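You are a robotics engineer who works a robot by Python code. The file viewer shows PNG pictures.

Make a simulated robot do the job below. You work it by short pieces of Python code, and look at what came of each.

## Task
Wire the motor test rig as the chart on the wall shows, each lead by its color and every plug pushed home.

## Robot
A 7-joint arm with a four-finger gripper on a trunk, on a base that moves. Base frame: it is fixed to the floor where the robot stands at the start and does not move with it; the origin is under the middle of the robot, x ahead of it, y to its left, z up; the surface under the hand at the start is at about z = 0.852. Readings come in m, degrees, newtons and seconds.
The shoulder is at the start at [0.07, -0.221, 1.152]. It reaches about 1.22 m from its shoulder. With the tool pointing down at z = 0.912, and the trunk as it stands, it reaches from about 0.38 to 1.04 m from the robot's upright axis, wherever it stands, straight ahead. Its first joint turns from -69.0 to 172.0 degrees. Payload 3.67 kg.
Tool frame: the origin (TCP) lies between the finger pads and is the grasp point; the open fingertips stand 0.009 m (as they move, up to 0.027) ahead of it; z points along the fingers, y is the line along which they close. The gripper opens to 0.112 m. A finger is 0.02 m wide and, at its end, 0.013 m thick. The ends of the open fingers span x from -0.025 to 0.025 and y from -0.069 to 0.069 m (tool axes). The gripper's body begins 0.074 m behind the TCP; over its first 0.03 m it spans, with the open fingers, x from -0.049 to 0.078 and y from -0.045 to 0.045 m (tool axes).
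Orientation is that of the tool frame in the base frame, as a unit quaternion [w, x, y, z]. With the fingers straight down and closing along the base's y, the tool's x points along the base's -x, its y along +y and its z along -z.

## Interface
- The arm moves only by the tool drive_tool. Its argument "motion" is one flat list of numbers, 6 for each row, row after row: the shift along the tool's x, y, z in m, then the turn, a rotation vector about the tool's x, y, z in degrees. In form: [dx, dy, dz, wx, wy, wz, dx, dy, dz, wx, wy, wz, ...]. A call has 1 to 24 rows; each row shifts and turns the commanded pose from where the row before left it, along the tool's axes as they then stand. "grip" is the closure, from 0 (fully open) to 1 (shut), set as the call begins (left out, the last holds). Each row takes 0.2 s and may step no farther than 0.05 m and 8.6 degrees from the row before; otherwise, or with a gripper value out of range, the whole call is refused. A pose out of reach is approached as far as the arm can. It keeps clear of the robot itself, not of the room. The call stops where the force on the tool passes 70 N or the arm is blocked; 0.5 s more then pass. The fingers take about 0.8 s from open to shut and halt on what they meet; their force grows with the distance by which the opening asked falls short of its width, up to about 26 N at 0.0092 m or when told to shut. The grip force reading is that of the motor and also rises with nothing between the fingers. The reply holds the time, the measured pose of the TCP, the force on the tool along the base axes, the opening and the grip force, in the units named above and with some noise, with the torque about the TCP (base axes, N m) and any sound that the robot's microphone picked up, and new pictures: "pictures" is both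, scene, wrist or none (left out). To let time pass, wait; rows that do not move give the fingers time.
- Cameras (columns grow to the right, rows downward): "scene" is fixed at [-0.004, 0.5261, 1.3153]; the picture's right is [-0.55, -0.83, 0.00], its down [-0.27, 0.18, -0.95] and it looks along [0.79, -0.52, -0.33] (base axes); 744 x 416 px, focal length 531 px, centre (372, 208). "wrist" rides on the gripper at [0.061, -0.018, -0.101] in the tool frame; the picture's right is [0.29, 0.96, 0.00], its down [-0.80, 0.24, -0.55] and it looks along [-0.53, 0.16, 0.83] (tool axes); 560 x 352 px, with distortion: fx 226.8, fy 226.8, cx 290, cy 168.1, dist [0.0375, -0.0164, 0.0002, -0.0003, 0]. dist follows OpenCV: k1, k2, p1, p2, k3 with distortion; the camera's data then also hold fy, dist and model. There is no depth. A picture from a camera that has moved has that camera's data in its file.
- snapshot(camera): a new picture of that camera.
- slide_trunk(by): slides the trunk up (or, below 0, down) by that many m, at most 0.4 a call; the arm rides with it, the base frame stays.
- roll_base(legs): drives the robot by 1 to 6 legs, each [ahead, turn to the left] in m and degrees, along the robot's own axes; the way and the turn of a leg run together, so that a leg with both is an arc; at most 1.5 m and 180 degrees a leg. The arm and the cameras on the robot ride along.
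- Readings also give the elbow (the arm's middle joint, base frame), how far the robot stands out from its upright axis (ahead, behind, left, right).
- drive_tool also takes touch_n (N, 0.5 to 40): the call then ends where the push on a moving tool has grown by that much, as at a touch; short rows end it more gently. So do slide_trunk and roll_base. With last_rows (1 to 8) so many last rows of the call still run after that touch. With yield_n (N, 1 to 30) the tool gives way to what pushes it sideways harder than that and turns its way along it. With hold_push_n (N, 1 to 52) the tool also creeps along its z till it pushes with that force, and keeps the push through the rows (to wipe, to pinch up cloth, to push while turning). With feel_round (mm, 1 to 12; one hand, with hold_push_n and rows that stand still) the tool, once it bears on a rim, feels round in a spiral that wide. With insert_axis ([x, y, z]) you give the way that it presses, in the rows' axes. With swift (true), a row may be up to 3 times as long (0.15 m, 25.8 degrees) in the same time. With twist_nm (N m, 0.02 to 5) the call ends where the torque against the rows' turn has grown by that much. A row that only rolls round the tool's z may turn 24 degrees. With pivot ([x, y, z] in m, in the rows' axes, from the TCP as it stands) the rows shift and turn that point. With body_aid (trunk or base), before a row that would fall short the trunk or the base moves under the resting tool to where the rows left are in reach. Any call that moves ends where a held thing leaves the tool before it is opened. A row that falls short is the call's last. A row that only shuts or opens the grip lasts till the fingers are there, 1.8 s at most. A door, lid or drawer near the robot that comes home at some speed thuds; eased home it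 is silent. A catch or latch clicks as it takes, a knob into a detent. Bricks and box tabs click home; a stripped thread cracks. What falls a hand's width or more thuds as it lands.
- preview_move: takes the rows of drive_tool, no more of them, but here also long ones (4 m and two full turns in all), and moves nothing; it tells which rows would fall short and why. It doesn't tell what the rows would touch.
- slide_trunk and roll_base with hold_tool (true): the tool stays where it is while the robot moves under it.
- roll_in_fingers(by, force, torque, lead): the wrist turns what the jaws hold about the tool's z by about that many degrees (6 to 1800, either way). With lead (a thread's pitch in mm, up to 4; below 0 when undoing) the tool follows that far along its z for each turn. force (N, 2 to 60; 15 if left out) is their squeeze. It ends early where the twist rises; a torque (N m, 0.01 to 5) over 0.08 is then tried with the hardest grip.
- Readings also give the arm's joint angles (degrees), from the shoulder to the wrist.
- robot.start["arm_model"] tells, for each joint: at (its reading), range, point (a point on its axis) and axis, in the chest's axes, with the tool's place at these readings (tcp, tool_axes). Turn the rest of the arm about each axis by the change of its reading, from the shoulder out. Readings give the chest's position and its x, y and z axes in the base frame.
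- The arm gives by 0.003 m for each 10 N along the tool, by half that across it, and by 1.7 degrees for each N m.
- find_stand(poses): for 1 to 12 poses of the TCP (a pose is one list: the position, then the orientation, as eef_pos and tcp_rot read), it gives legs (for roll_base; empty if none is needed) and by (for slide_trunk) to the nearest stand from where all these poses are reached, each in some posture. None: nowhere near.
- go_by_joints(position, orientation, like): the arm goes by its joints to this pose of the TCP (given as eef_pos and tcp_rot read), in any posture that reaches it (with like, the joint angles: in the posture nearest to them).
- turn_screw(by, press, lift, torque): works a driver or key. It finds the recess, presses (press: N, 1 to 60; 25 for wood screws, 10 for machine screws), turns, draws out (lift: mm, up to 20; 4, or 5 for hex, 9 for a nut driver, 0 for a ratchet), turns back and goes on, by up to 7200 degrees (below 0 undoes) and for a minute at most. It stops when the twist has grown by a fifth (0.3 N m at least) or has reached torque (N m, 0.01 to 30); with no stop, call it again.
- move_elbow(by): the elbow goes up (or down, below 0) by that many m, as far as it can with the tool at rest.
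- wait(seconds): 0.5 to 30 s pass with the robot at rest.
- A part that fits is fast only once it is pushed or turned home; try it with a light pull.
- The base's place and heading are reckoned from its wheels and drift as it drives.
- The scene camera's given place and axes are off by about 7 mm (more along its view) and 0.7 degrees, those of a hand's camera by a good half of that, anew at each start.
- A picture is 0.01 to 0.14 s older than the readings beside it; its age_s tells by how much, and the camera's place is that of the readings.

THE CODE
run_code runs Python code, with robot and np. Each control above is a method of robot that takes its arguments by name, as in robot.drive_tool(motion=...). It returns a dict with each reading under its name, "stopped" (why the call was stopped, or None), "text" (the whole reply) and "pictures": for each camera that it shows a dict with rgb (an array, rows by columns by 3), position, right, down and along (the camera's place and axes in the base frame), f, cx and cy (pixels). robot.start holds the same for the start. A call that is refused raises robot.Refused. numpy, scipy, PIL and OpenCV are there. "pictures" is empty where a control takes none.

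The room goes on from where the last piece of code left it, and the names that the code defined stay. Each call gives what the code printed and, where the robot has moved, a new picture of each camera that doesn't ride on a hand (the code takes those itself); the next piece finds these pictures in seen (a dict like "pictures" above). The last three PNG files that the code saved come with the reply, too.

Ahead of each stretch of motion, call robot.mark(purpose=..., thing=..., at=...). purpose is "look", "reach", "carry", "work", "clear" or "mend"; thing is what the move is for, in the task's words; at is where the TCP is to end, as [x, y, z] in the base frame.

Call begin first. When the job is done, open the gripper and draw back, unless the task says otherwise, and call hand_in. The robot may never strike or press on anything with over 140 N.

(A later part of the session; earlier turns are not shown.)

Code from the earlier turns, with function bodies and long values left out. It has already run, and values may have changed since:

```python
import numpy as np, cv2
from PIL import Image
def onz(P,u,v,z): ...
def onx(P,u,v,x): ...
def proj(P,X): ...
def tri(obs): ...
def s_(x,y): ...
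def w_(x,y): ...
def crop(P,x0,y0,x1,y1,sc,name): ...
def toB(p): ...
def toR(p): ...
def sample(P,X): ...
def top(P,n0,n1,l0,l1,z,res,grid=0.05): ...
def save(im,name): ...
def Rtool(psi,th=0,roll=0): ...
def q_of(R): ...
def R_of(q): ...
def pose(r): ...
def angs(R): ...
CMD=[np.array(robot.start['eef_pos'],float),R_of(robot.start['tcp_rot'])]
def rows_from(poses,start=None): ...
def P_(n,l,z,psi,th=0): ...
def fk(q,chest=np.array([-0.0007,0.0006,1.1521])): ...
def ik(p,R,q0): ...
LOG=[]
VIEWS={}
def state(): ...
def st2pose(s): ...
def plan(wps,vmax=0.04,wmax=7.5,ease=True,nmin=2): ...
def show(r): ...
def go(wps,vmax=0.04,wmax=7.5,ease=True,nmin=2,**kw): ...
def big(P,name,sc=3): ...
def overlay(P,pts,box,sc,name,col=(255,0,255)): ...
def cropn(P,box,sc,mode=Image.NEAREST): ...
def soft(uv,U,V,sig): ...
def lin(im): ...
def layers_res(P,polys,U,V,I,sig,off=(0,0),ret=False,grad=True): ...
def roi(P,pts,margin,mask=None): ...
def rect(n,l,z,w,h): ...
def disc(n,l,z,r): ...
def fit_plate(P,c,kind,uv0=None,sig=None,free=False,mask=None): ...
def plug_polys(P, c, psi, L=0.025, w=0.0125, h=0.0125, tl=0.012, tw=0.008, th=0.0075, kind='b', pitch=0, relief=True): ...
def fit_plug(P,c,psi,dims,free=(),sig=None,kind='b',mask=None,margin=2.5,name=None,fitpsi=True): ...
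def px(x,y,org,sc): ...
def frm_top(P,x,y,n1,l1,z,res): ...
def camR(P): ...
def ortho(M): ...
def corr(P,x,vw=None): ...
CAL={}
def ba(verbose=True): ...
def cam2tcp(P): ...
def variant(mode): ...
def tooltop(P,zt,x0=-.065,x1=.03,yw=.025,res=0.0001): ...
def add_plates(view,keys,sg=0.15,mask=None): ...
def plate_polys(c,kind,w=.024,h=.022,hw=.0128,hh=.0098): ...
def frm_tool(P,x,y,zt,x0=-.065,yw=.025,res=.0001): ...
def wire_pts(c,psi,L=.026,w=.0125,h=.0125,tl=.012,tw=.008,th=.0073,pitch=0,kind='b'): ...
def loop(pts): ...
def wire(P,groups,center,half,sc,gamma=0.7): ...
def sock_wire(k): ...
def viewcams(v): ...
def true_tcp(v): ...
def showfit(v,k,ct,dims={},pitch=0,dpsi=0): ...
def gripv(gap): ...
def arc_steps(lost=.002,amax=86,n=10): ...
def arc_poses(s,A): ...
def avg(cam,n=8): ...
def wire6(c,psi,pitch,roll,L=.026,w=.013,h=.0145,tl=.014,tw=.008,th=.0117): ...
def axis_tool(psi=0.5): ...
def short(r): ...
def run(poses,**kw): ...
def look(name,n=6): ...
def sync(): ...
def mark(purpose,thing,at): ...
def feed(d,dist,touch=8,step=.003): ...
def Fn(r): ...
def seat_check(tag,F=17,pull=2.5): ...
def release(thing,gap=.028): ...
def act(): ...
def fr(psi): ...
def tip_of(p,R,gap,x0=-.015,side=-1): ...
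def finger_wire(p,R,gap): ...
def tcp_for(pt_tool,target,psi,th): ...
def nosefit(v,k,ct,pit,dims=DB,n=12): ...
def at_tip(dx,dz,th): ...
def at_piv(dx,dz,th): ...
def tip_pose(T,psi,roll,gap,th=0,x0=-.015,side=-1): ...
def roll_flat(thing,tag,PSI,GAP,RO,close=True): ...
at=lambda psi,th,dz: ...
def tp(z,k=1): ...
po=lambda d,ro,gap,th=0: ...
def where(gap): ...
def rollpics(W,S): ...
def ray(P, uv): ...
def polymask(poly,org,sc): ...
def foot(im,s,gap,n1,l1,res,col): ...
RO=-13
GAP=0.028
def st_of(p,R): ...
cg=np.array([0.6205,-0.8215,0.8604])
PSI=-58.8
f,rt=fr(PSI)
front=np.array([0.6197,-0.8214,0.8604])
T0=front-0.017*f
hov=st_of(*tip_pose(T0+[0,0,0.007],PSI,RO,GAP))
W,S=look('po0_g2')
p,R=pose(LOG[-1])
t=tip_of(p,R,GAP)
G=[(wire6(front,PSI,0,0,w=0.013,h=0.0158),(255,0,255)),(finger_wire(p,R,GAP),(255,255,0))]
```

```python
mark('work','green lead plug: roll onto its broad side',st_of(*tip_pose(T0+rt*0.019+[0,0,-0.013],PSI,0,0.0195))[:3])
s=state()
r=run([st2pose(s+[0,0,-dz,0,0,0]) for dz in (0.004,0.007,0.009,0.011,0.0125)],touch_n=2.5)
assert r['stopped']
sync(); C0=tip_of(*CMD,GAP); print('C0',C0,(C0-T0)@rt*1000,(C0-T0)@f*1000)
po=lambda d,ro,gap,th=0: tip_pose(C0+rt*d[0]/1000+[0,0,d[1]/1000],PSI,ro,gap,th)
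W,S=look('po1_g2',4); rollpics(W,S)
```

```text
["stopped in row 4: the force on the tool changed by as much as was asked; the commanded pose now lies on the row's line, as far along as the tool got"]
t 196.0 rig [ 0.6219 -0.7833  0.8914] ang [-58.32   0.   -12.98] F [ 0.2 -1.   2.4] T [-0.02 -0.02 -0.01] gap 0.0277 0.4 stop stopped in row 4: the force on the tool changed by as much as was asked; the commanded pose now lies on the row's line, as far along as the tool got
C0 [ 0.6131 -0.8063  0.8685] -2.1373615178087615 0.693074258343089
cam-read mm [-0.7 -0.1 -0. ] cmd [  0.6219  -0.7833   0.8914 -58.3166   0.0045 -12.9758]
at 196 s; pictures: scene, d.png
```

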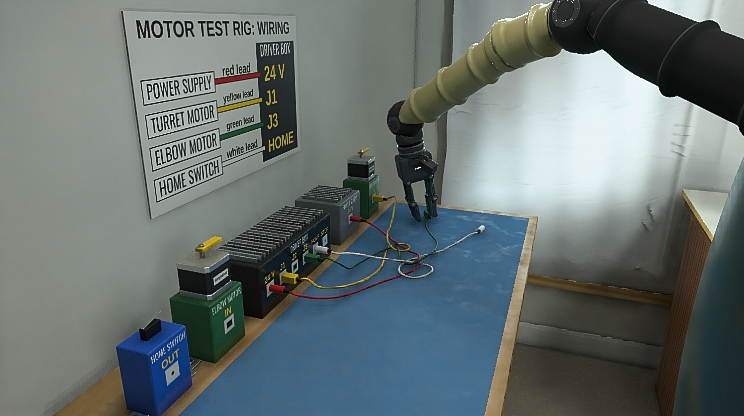

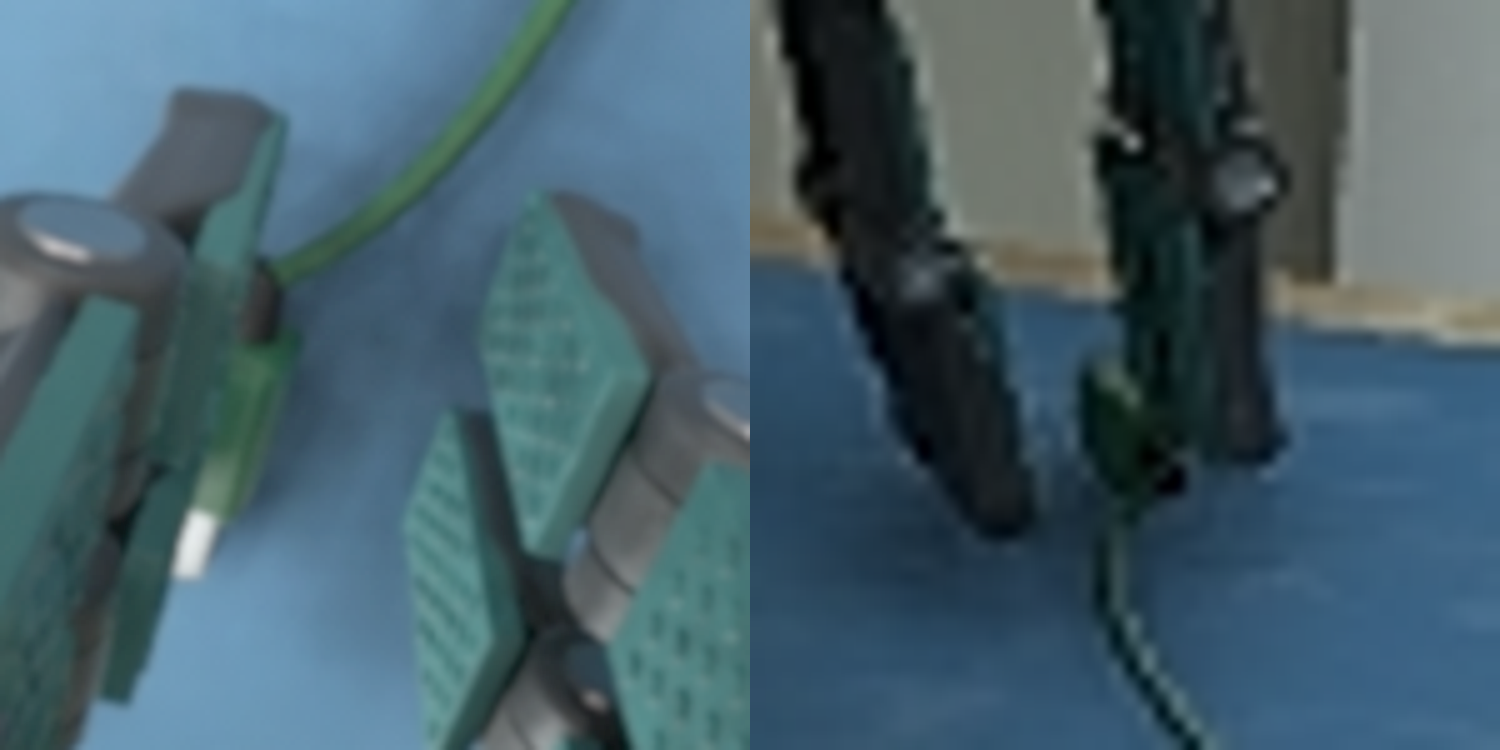

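```python
r=run([po(d,RO,GAP) for d in [(0,-2.2),(3.6,-1.9),(6.9,-1.9),(9.7,-2.3)]])
where(GAP)
W,S=look('po2_g2',4); rollpics(W,S)
save(np.hstack([(255*(cropn(VIEWS[k][0],(215,70,365,220),4,Image.BICUBIC)/255.)**.7).astype(np.uint8) for k in ['po2_g2','po2_g1','po2_y1']]),'c.png')
```

```text
[]
t 197.2 rig [ 0.612  -0.7901  0.8912] ang [-59.22  -0.2  -13.15] F [-1.2 -0.5  4. ] T [-0.09  0.02  0.04] gap 0.0286 0.5 stop None
d 12.3 -0.2 F right,up 1.3 4.0
cam-read mm [-0.   2.1 -0.6] cmd [  0.6138  -0.7884   0.8891 -58.8     -0.     -13.    ]
at 197 s; pictures: scene, d.png, c.png
```

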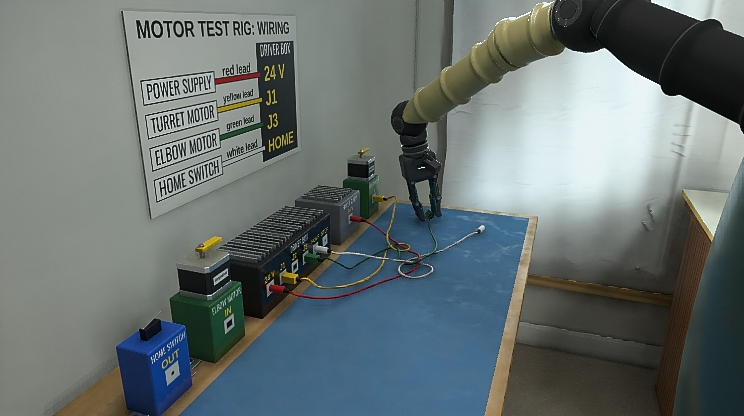

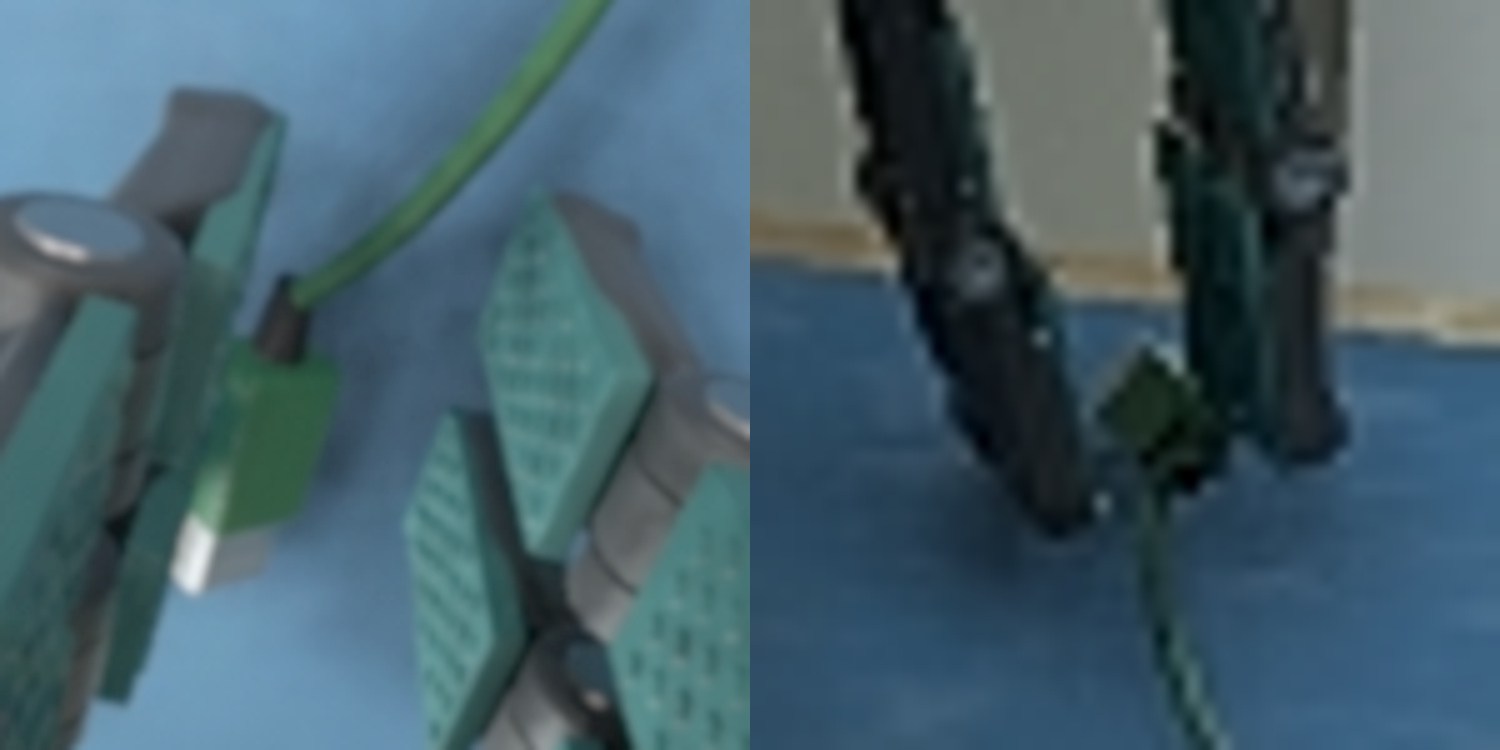

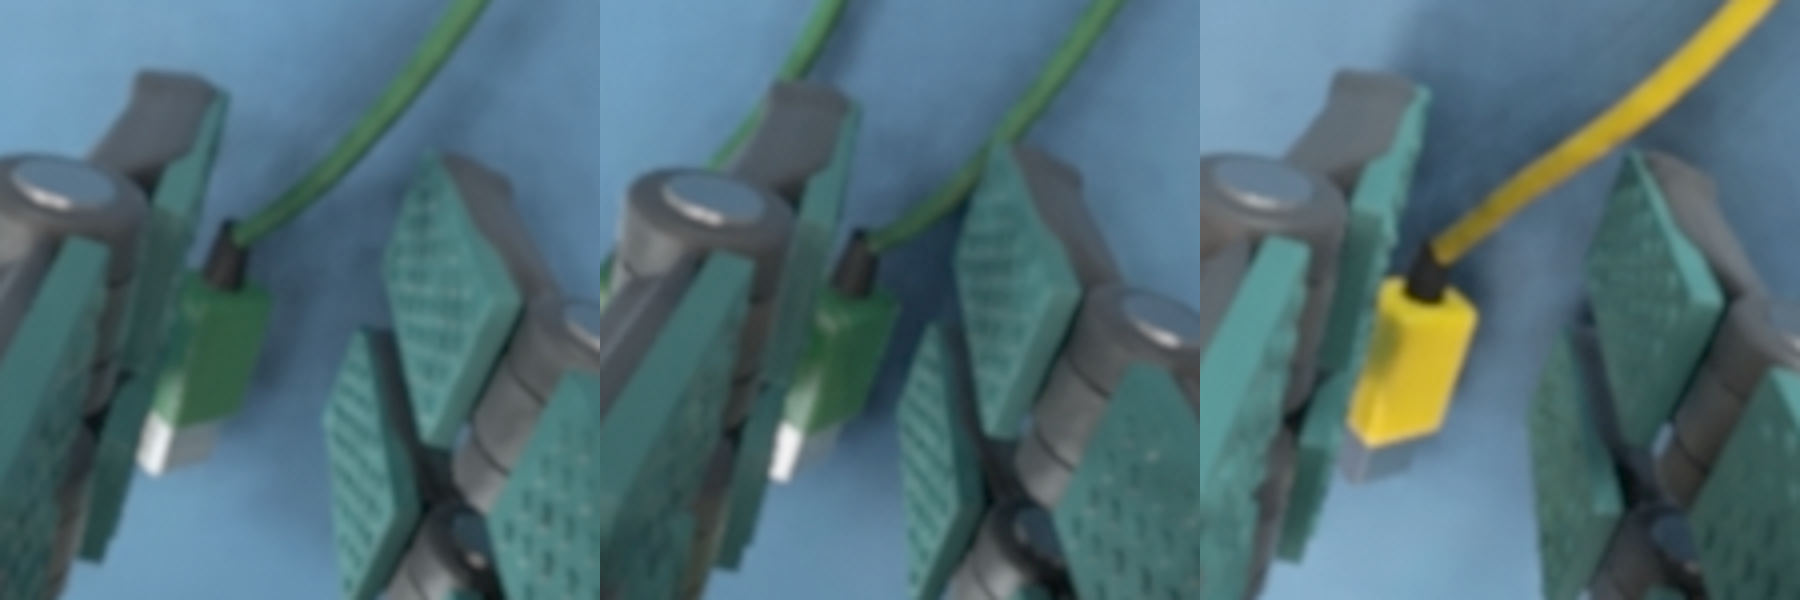

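```python
seq=[((10.0,-2.8),-13,0),((12.0,-4.0),-13,0),((14.1,-5.9),-12,0),((16.1,-8.1),-10,0),((17.9,-10.3),-7,.5),((19.3,-12.2),-3.5,2),((19.8,-13.2),0,3)]
r=run([po(d,ro,0.0195,th) for d,ro,th in seq],grip=gripv(.0195))
where(.0195)
Wq=avg('wrist',1)
r=run([tuple(CMD)],grip=1.0)
W,S=look('grip_g2',6); rollpics(W,S)
save(np.hstack([(255*(cropn(P,(215,70,365,220),4,Image.BICUBIC)/255.)**.7).astype(np.uint8) for P in [Wq,VIEWS['grip_g2'][0],VIEWS['grip_g1'][0]]]),'c.png')
```

```text
[]
t 199.1 rig [ 0.5951 -0.7984  0.8813] ang [-58.78   2.94  -0.13] F [-0.2 -0.6  0.5] T [0.01 0.02 0.  ] gap 0.0199 0.2 stop None
d 21.1 -13.1 F right,up 0.5 0.5
['mean force: [-0.04, 0.08, 0.29]']
t 199.9 rig [ 0.5948 -0.7969  0.8813] ang [-58.78   2.94  -0.13] F [ 0.  -0.1  1.1] T [-0.03 -0.    0.01] gap 0.0199 25.7 stop None
cam-read mm [-0.6  0.5  0.3] cmd [  0.596   -0.7975   0.8812 -58.8      3.       0.    ]
at 200 s; pictures: scene, d.png, c.png
```

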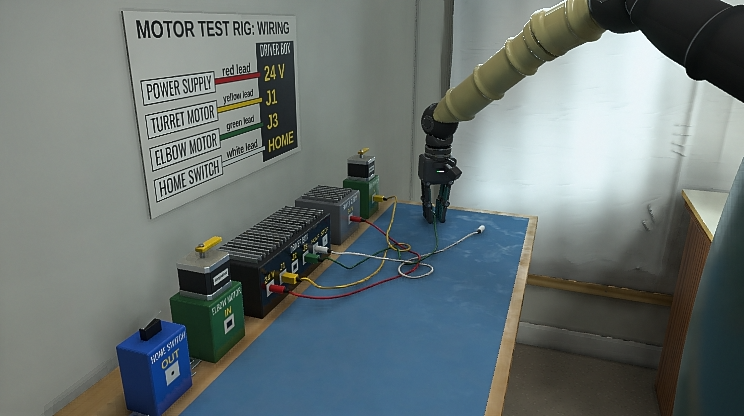

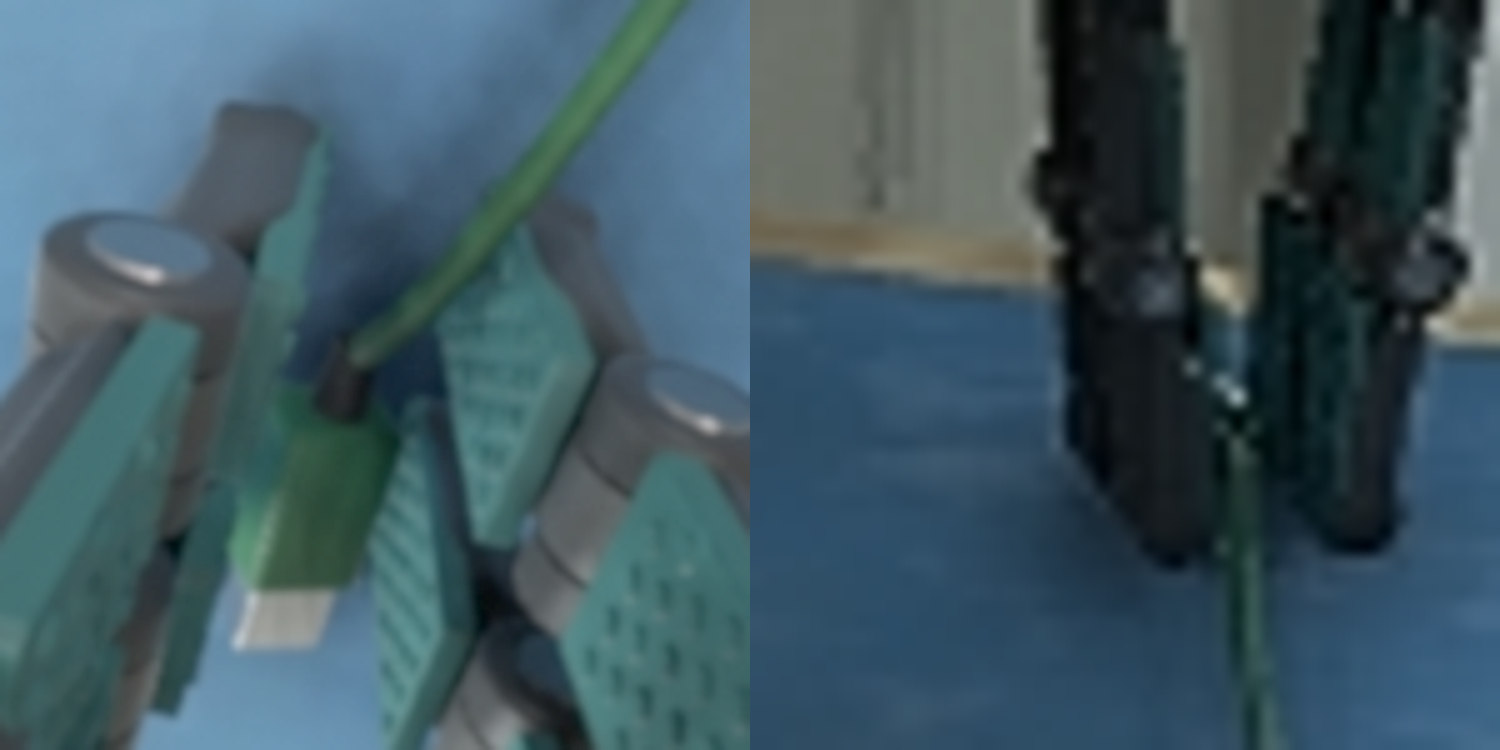

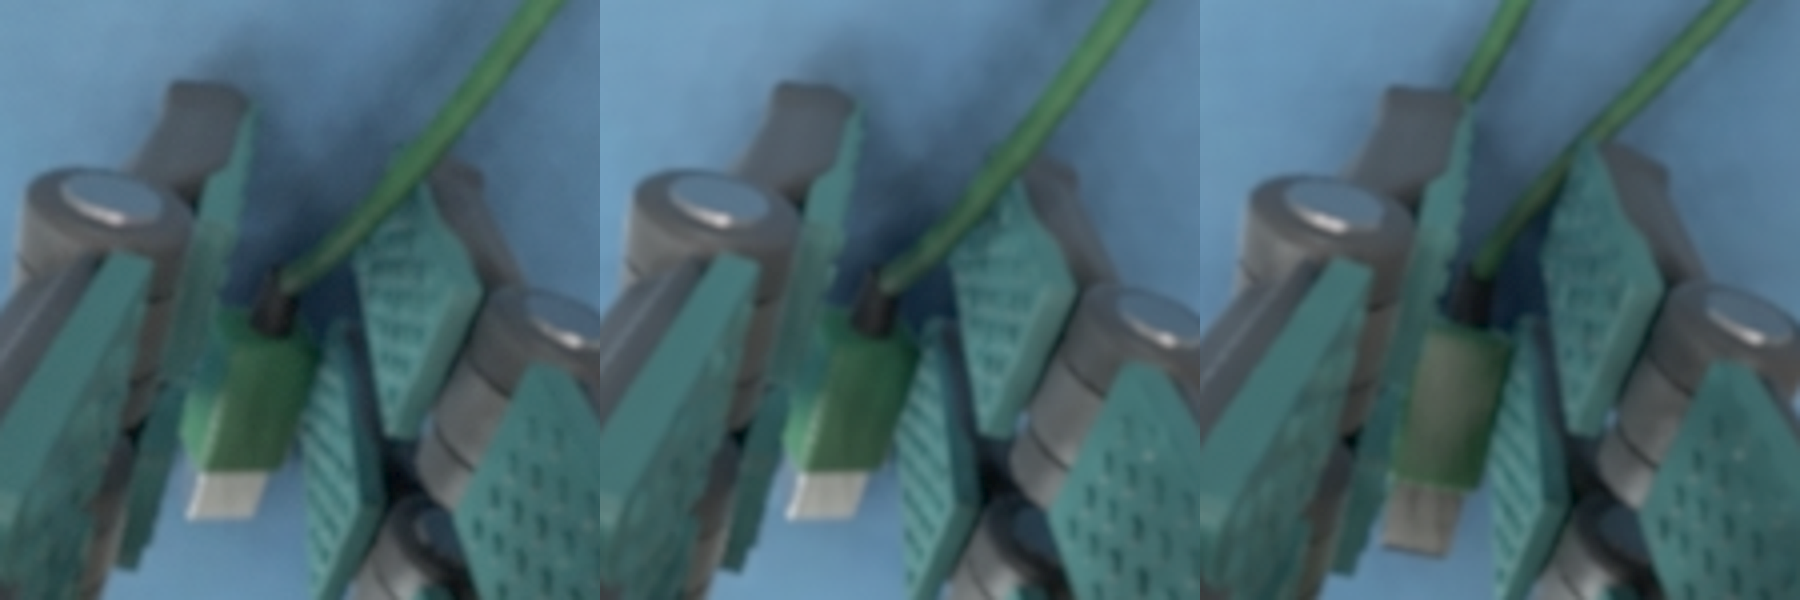

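```python
ks=['over3','half3_y2','now','over4','half4','sc0','sc1','grip2_y2','sc0_g1','sc1_g1']
ims=[]
for k in ks:
    Wv=VIEWS[k][0]
    print(k,'cmd',st_of(*Wv['cmd']).round(4),'act',st_of(*Wv['tcp']).round(4),Wv['gap'])
    ims.append((255*(cropn(Wv,(225,80,345,220),3,Image.BICUBIC)/255.)**.7).astype(np.uint8))
save(np.vstack([np.hstack(ims[:5]),np.hstack(ims[5:])]),'c.png')
for i,r in enumerate(LOG):
    if 40<r['time_s']<85: print(i,r['time_s'],st_of(*pose(r)).round(4),r['finger_gap'],r['grasp_force'],toR(r['ft_force']).round(1))
```

```text
over3 cmd [ 0.6647 -0.2895  0.8956  3.1356  0.2153 -0.0783] act [ 0.6647 -0.2895  0.8956  3.1356  0.2153 -0.0783] 0.0261
half3_y2 cmd [ 0.6656 -0.306   0.8889  3.      0.      0.    ] act [ 0.6677 -0.3038  0.8881  3.1354  0.137  -0.2936] 0.0261
now cmd [ 0.6656 -0.306   0.8889  3.      0.      0.    ] act [ 0.6677 -0.3038  0.8881  3.1354  0.137  -0.2936] 0.0261
over4 cmd [ 0.6721 -0.318   0.8939  6.8381  0.0853  0.2128] act [ 0.6721 -0.318   0.8939  6.8381  0.0853  0.2128] 0.0
half4 cmd [ 0.6725 -0.3308  0.8847  6.8381  0.0853  0.2128] act [ 0.6725 -0.3308  0.8847  6.8381  0.0853  0.2128] 0.0
sc0 cmd [ 0.6705 -0.3078  0.8818  6.8     0.      0.    ] act [ 0.6704 -0.3075  0.8823  6.837  -0.5319  0.2132] 0.0305
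sc1 cmd [ 0.673  -0.3287  0.8909  6.8     0.      0.    ] act [ 0.6739 -0.3277  0.8905  6.837  -0.5319  0.2132] 0.0305
grip2_y2 cmd [ 0.671  -0.3277  0.8816  1.8     0.      0.    ] act [ 0.6716 -0.3283  0.8818  2.0491 -0.3623  0.0064] 0.0161
sc0_g1 cmd [  0.6692  -0.7792   0.8852 -45.5      0.       0.    ] act [  0.6651  -0.781    0.8828 -45.7968  -0.0179   0.2285] 0.026
sc1_g1 cmd [  0.6542  -0.7939   0.8935 -45.5      0.       0.    ] act [  0.6512  -0.7944   0.891  -45.6832  -0.1495   0.4482] 0.0301
12 40.6 [ 0.6661 -0.2885  0.8986  0.4912  0.      0.    ] 0.0261 0.0 [ 0.4  0.8 -0.1]
13 42.0 [ 0.6663 -0.2894  0.895   0.4912  0.      0.    ] 0.0261 0.1 [-0.2  0.   1. ]
14 43.9 [ 0.6671 -0.3008  0.8934  0.4913  0.1453  0.0719] 0.027 0.1 [ 0.9 -0.2  3.6]
15 45.4 [ 0.6659 -0.3086  0.8916 -0.016  -0.3985 -0.1088] 0.0261 0.0 [0.4 0.2 0.1]
16 46.5 [ 0.6667 -0.2881  0.8984  3.2826  0.2153 -0.0787] 0.0261 0.1 [0.6 0.  0.4]
17 47.7 [ 0.6647 -0.2895  0.8956  3.1356  0.2153 -0.0783] 0.0261 0.0 [0.3 0.  1.1]
18 49.5 [ 0.6677 -0.3038  0.8881  3.1354  0.137  -0.2936] 0.0261 0.3 [ 0.4 -1.4 -0.3]
19 50.8 [ 0.6684 -0.306   0.9018  5.4556  0.1895  0.1723] 0.0261 0.1 [ 0.2  0.4 -0.5]
20 51.8 [ 0.6722 -0.3172  0.9006  6.8381  0.0853  0.2128] 0.0 20.6 [-0.6 -0.1  0.4]
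21 53.6 [ 0.6721 -0.318   0.8939  6.8381  0.0853  0.2128] 0.0 20.5 [-0.5 -0.9  1.4]
22 55.5 [ 0.6725 -0.3308  0.8847  6.8381  0.0853  0.2128] 0.0 20.6 [ 1.1 -0.4  0.4]
23 56.5 [ 0.6711 -0.3168  0.9049  6.837  -0.5319  0.2132] 0.0 20.9 [ 0.1 -0.7 -0.5]
24 58.0 [ 0.6704 -0.3075  0.8823  6.837  -0.5319  0.2132] 0.0305 0.1 [ 0.1  0.5 -0.1]
25 60.0 [ 0.6739 -0.3277  0.8905  6.837  -0.5319  0.2132] 0.0305 0.1 [ 0.6 -0.9 -0.1]
26 61.1 [ 0.6715 -0.3286  0.8817  2.0491 -0.3623  0.0064] 0.0305 0.0 [-0.6  0.1 -0.7]
27 61.8 [ 0.6716 -0.3283  0.8818  2.0491 -0.3623  0.0064] 0.0161 25.7 [ 0.3 -0.2 -0.1]
28 63.2 [ 0.6982 -0.3157  0.9162  0.7081  0.0716 -0.1453] 0.0161 25.4 [-0.1 -0.  -0.5]
29 65.2 [ 0.7093 -0.3138  0.9148  0.24    2.935   0.1031] 0.0161 25.8 [ 0.7 -2.6 -0.9]
30 66.5 [ 0.7148 -0.3137  0.9167  0.3466  2.427   0.0293] 0.0161 25.9 [-13.6  -2.5   2.1]
31 67.3 [ 0.7149 -0.3136  0.9167  0.4903  2.2834 -0.0456] 0.0161 25.4 [-20.   -3.    5.5]
32 68.4 [ 0.7146 -0.3136  0.9163  0.3448  3.0062 -0.0448] 0.0161 26.1 [-4.  -2.7  2.6]
33 69.1 [ 0.713  -0.3144  0.9164  0.3863  3.1908  0.1348] 0.0161 25.6 [ 1.4 -1.2  3.3]
34 70.4 [ 0.705  -0.3149  0.9381  0.3421  2.354  -0.1878] 0.0281 0.1 [ 0.2 -0.   0.6]
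35 72.7 [ 0.6207 -0.5454  0.9184 29.9899 -0.1912  0.1262] 0.0281 0.0 [ 0.5  0.4 -0.3]
36 73.8 [ 0.6242 -0.5462  0.8824 30.466  -1.9076  0.0307] 0.0281 0.3 [0.8 1.4 2.5]
37 74.7 [ 0.6235 -0.5462  0.882  30.4654 -2.1619  0.0624] 0.0123 25.8 [-1.9  2.5  1.2]
38 76.6 [ 0.7049 -0.631   0.9191  0.7501 -2.0323 -0.2772] 0.0123 26.0 [-0.8  0.1  0. ]
39 78.3 [ 0.7116 -0.6322  0.9173  0.7501 -2.0323 -0.2772] 0.0123 25.7 [-3.4 -1.   3. ]
40 80.0 [ 0.7184 -0.6304  0.9182  0.8576 -2.2488 -0.2011] 0.0123 26.1 [-9.2  0.2  1.1]
41 80.9 [ 0.7211 -0.6307  0.9193  0.711  -2.464  -0.1301] 0.0123 25.5 [-15.9   2.    3.7]
42 81.6 [ 0.7208 -0.6304  0.9188  0.7135 -1.9218 -0.3144] 0.0123 25.8 [ 0.8 -2.1  2.9]
43 83.5 [ 0.7125 -0.6314  0.9427  0.601  -1.4863 -0.1012] 0.0273 0.1 [0.3 0.7 0.6]
at 200 s; pictures: c.png
```

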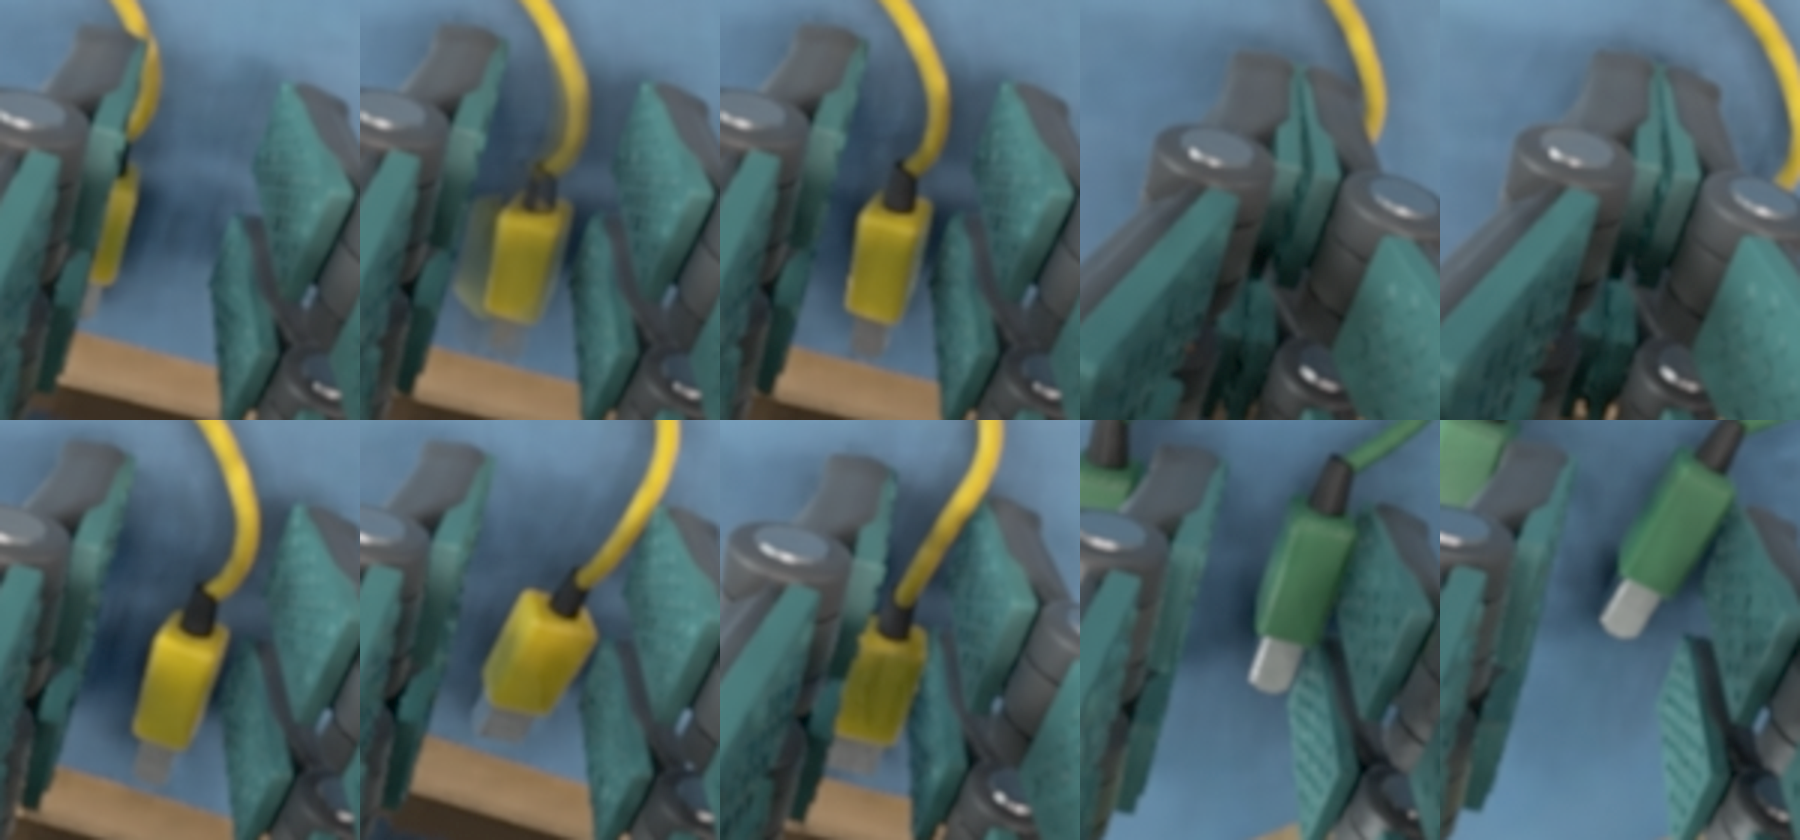

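```python
p,R=W['tcp']
def g2wire(ct,pit,roll,dpsi=0):
    c=toR(p+R@np.array(ct)); psi,th,_=angs(R); print('front',c)
    return c,[(wire6(c,psi+dpsi,th+pit,roll,L=.025,w=0.0122,h=0.0158,tl=.013),(255,0,255)),(finger_wire(p,R,W['gap']),(255,255,0))]
c,G=g2wire([-0.032,0,0.0198],-3,50)
save(wire(W,G,c-0.008*f,42,11,gamma=.7),'a.png'); save(wire(S,G,c-0.015*f,18,25,gamma=.5),'b.png')
```

```text
front [ 0.6119 -0.8252  0.8632]
crop origin 233 133 scale 11
crop origin 413 195 scale 25
at 200 s; pictures: a.png, b.png
```

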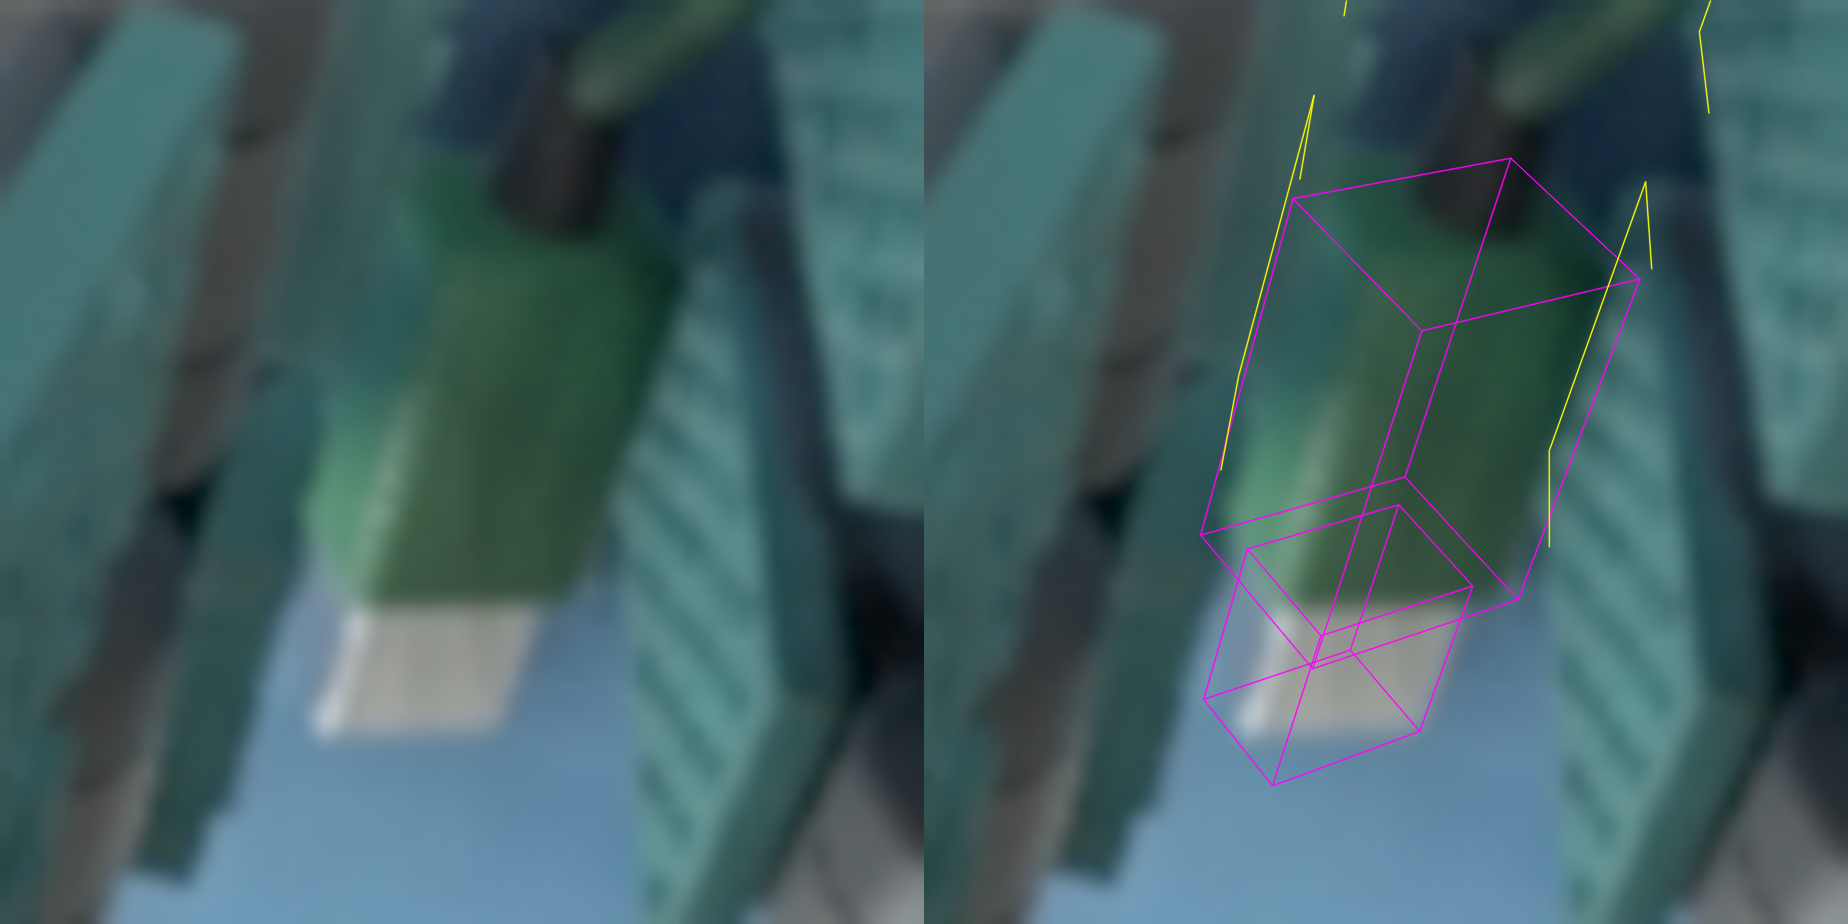

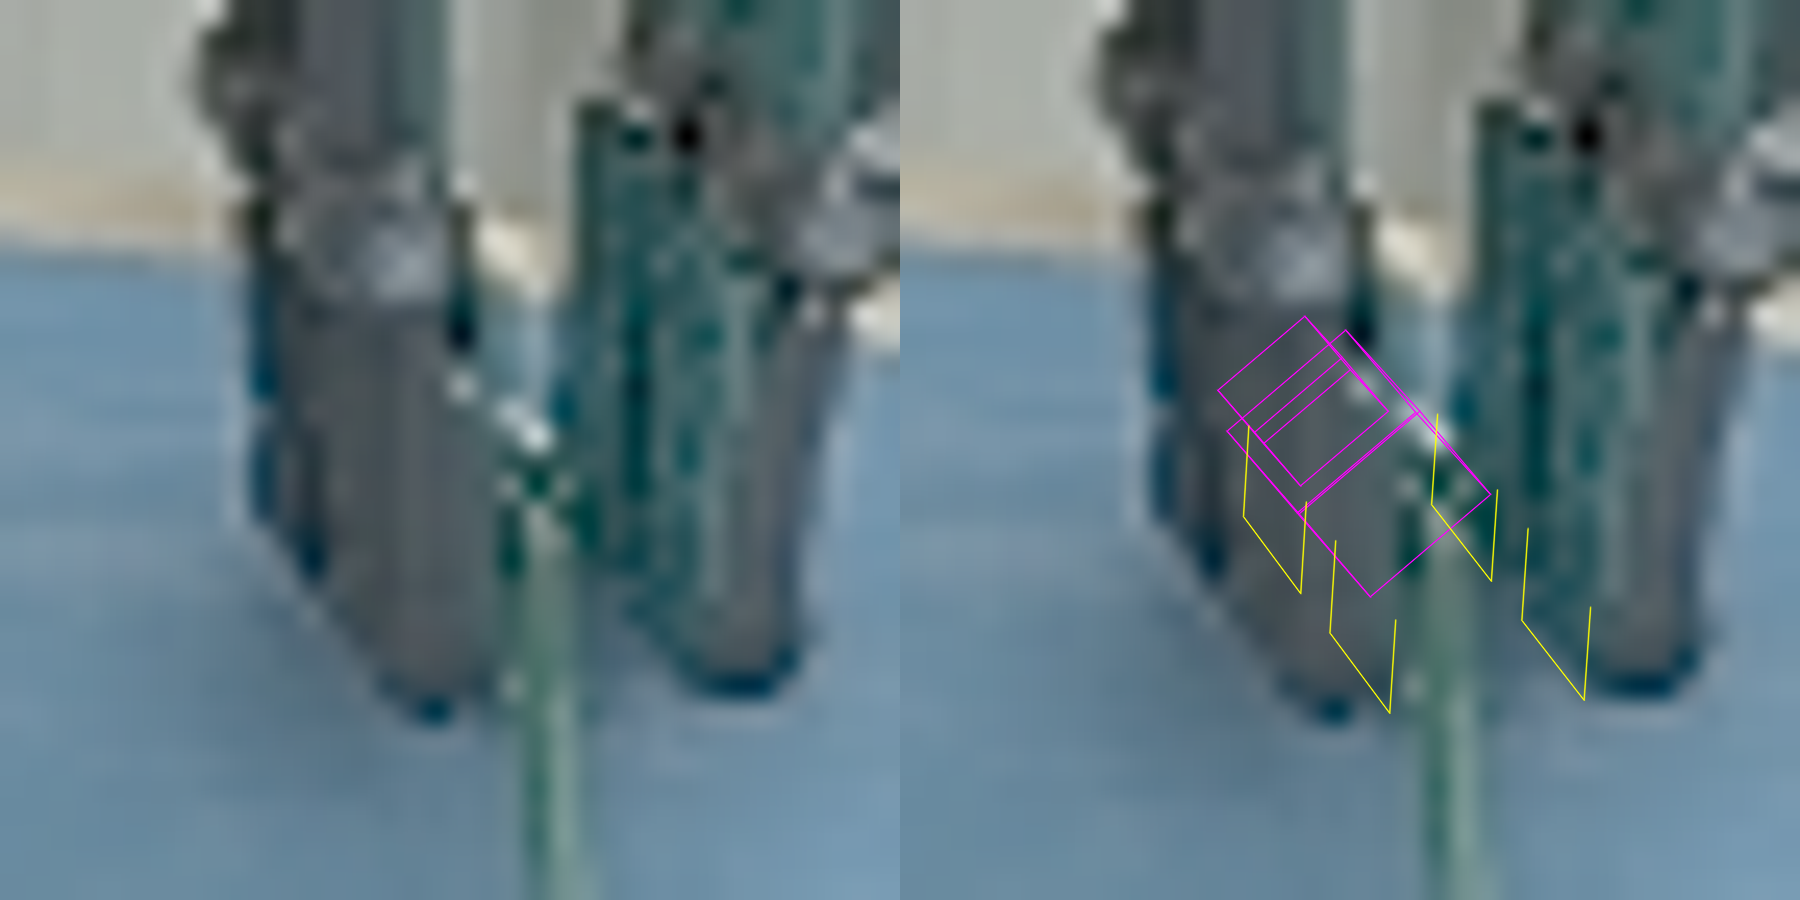

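```python
from scipy.ndimage import map_coordinates, gaussian_filter
def edge_fit(P,a,b,half=3,chan=None,n=15):
    im=P['rgb'].astype(float); im=im.mean(2) if chan is None else im@np.array(chan)
    a=np.array(a,float); b=np.array(b,float); d=(b-a)/np.linalg.norm(b-a); nr=np.array([-d[1],d[0]]); pts=[]
    for t in np.linspace(0,1,n):
        s=np.linspace(-half,half,61); q=a+(b-a)*t+s[:,None]*nr
        v=map_coordinates(im,[q[:,1],q[:,0]],order=3); g=np.abs(np.gradient(v)); g=np.maximum(g-0.4*g.max(),0)
        pts.append(a+(b-a)*t+nr*(g@s)/g.sum())
    pts=np.array(pts); k=np.polyfit(pts[:,0],pts[:,1],1); return np.degrees(np.arctan(k[0])),pts.mean(0)
o=np.array([233,133])-.5
print('nose edge',edge_fit(W,o+np.array([355,735])/11,o+np.array([475,733])/11))
print('body edge',edge_fit(W,o+np.array([395,605])/11,o+np.array([515,602])/11,chan=[.5,0,.5]))
def model_slope(P,ct,pit,roll,a,hw,hh,dpsi=0):
    p,R=P['tcp']; b,ro,y=np.radians([pit,roll,dpsi])
    d=np.array([-np.cos(b)*np.cos(y),np.sin(y),-np.sin(b)]); s=np.array([np.sin(y),np.cos(y),0]); u=np.cross(d,s)
    s2=np.cos(ro)*s+np.sin(ro)*u; u2=-np.sin(ro)*s+np.cos(ro)*u
    X=[p+R@(np.array(ct)+a*d+hw*s2+k*hh*u2) for k in(1,-1)]; q=proj(P,np.array(X))
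    return round(np.degrees(np.arctan((q[1,1]-q[0,1])/(q[1,0]-q[0,0]))),1),q.mean(0).round(1)
for ro in (60,65,70,75,90): print(ro,model_slope(W,[-0.031,0,0.0205],-3,ro,0.013,0.004,0.0058),model_slope(W,[-0.031,0,0.0205],-3,ro,0.0,0.006,0.0075))
W1=corr(VIEWS['grip_g1'][0],CAL['xw'])
save(np.hstack([(255*(cropn(P,(245,160,305,220),15,Image.BICUBIC)/255.)**.7).astype(np.uint8) for P in [W,W1]]),'c.png')
```

```text
nose edge (np.float64(-0.992982739162451), array([270.2256, 199.1284]))
body edge (np.float64(-1.5745002979587273), array([273.8728, 187.7287]))
60 (np.float64(-10.9), array([270.5, 199.9])) (np.float64(-9.3), array([276.3, 188.5]))
65 (np.float64(-6.7), array([270., 200.])) (np.float64(-5.2), array([275.6, 188.6]))
70 (np.float64(-2.6), array([269.6, 200. ])) (np.float64(-1.3), array([274.9, 188.6]))
75 (np.float64(1.3), array([269.1, 200. ])) (np.float64(2.4), array([274.1, 188.6]))
90 (np.float64(12.2), array([267.7, 199.8])) (np.float64(12.8), array([271.9, 188.2]))
at 200 s; pictures: c.png
```

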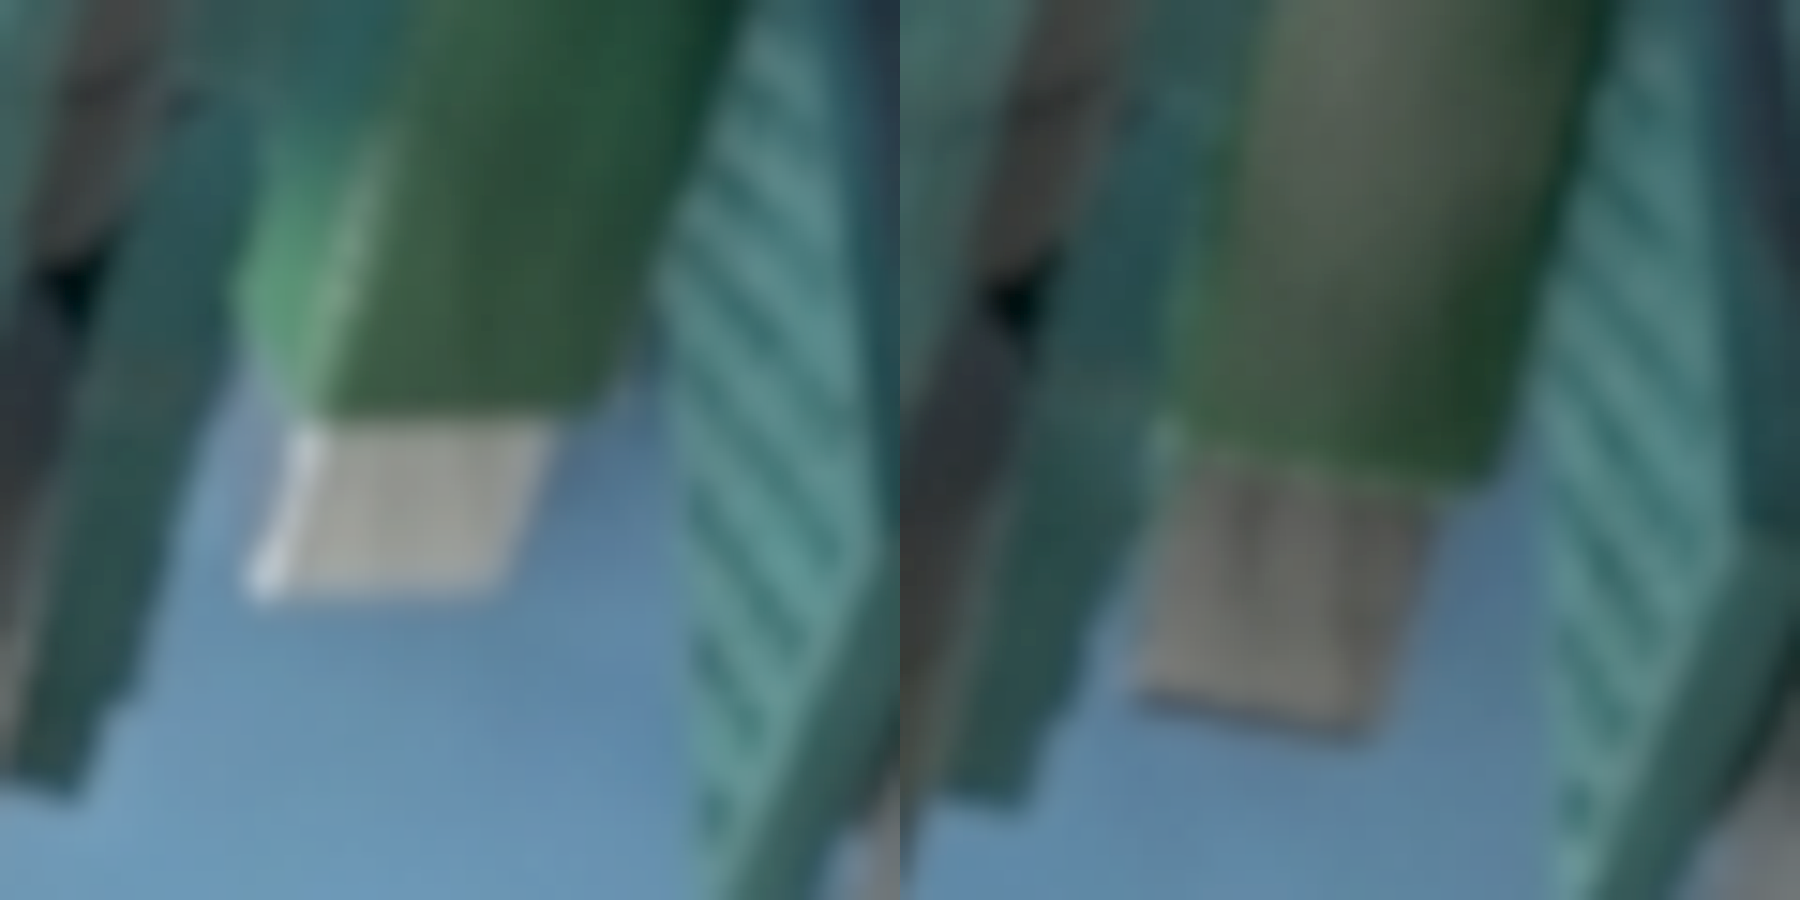

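```python
Sh=corr(VIEWS['pull_HOME'][1],CAL['xs']); ph,Rh=VIEWS['pull_HOME'][0]['tcp']
def box_t(p,R,x0,x1,y0,y1,z0,z1):
    V=[p+R@np.array([x,y,z]) for x in(x0,x1) for y in(y0,y1) for z in(z0,z1)]
    return [(V[i],V[j]) for i in range(8) for j in range(i+1,8) if bin(i^j).count('1')==1]
def box_r(n0,n1,l0,l1,z0,z1):
    V=[toB([x,y,z]) for x in(n0,n1) for y in(l0,l1) for z in(z0,z1)]
    return [(V[i],V[j]) for i in range(8) for j in range(i+1,8) if bin(i^j).count('1')==1]
save(wire(Sh,[(box_t(ph,Rh,-.049,.078,-.045,.045,-.104,-.074),(255,0,255)),(box_t(ph,Rh,-.025,.025,-.019,.019,-.074,.0267),(255,255,0))],toR(ph)+[0,0,.07],55,8,gamma=.5),'a.png')
save(wire(S,[(box_r(.7485,.8185,-.1855,-.1155,.852,.945),(255,0,255)),(box_r(.7595,.8075,-.1745,-.1265,.945,.997),(255,255,0)),(box_r(.7495,.83,-.525,-.235,.852,.945),(0,255,255))],[.77,-.16,.95],65,7,gamma=.6),'b.png')
Sw=corr(VIEWS['down_wA'][1],CAL['xs']); ph,Rh=VIEWS['down_wA'][0]['tcp']
Sw=corr(VIEWS['s2'][1],CAL['xs']); ph,Rh=VIEWS['s2'][0]['tcp']
save(wire(Sw,[(box_t(ph,Rh,-.049,.078,-.045,.045,-.104,-.074),(255,0,255)),(box_t(ph,Rh,-.025,.025,-.027,.027,-.074,.0267),(255,255,0))],toR(ph)+[0,0,.07],45,10,gamma=.5),'c.png')
```

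```text
crop origin 275 151 scale 8
crop origin 151 218 scale 7
crop origin 346 106 scale 10
at 200 s; pictures: a.png, b.png, c.png
```

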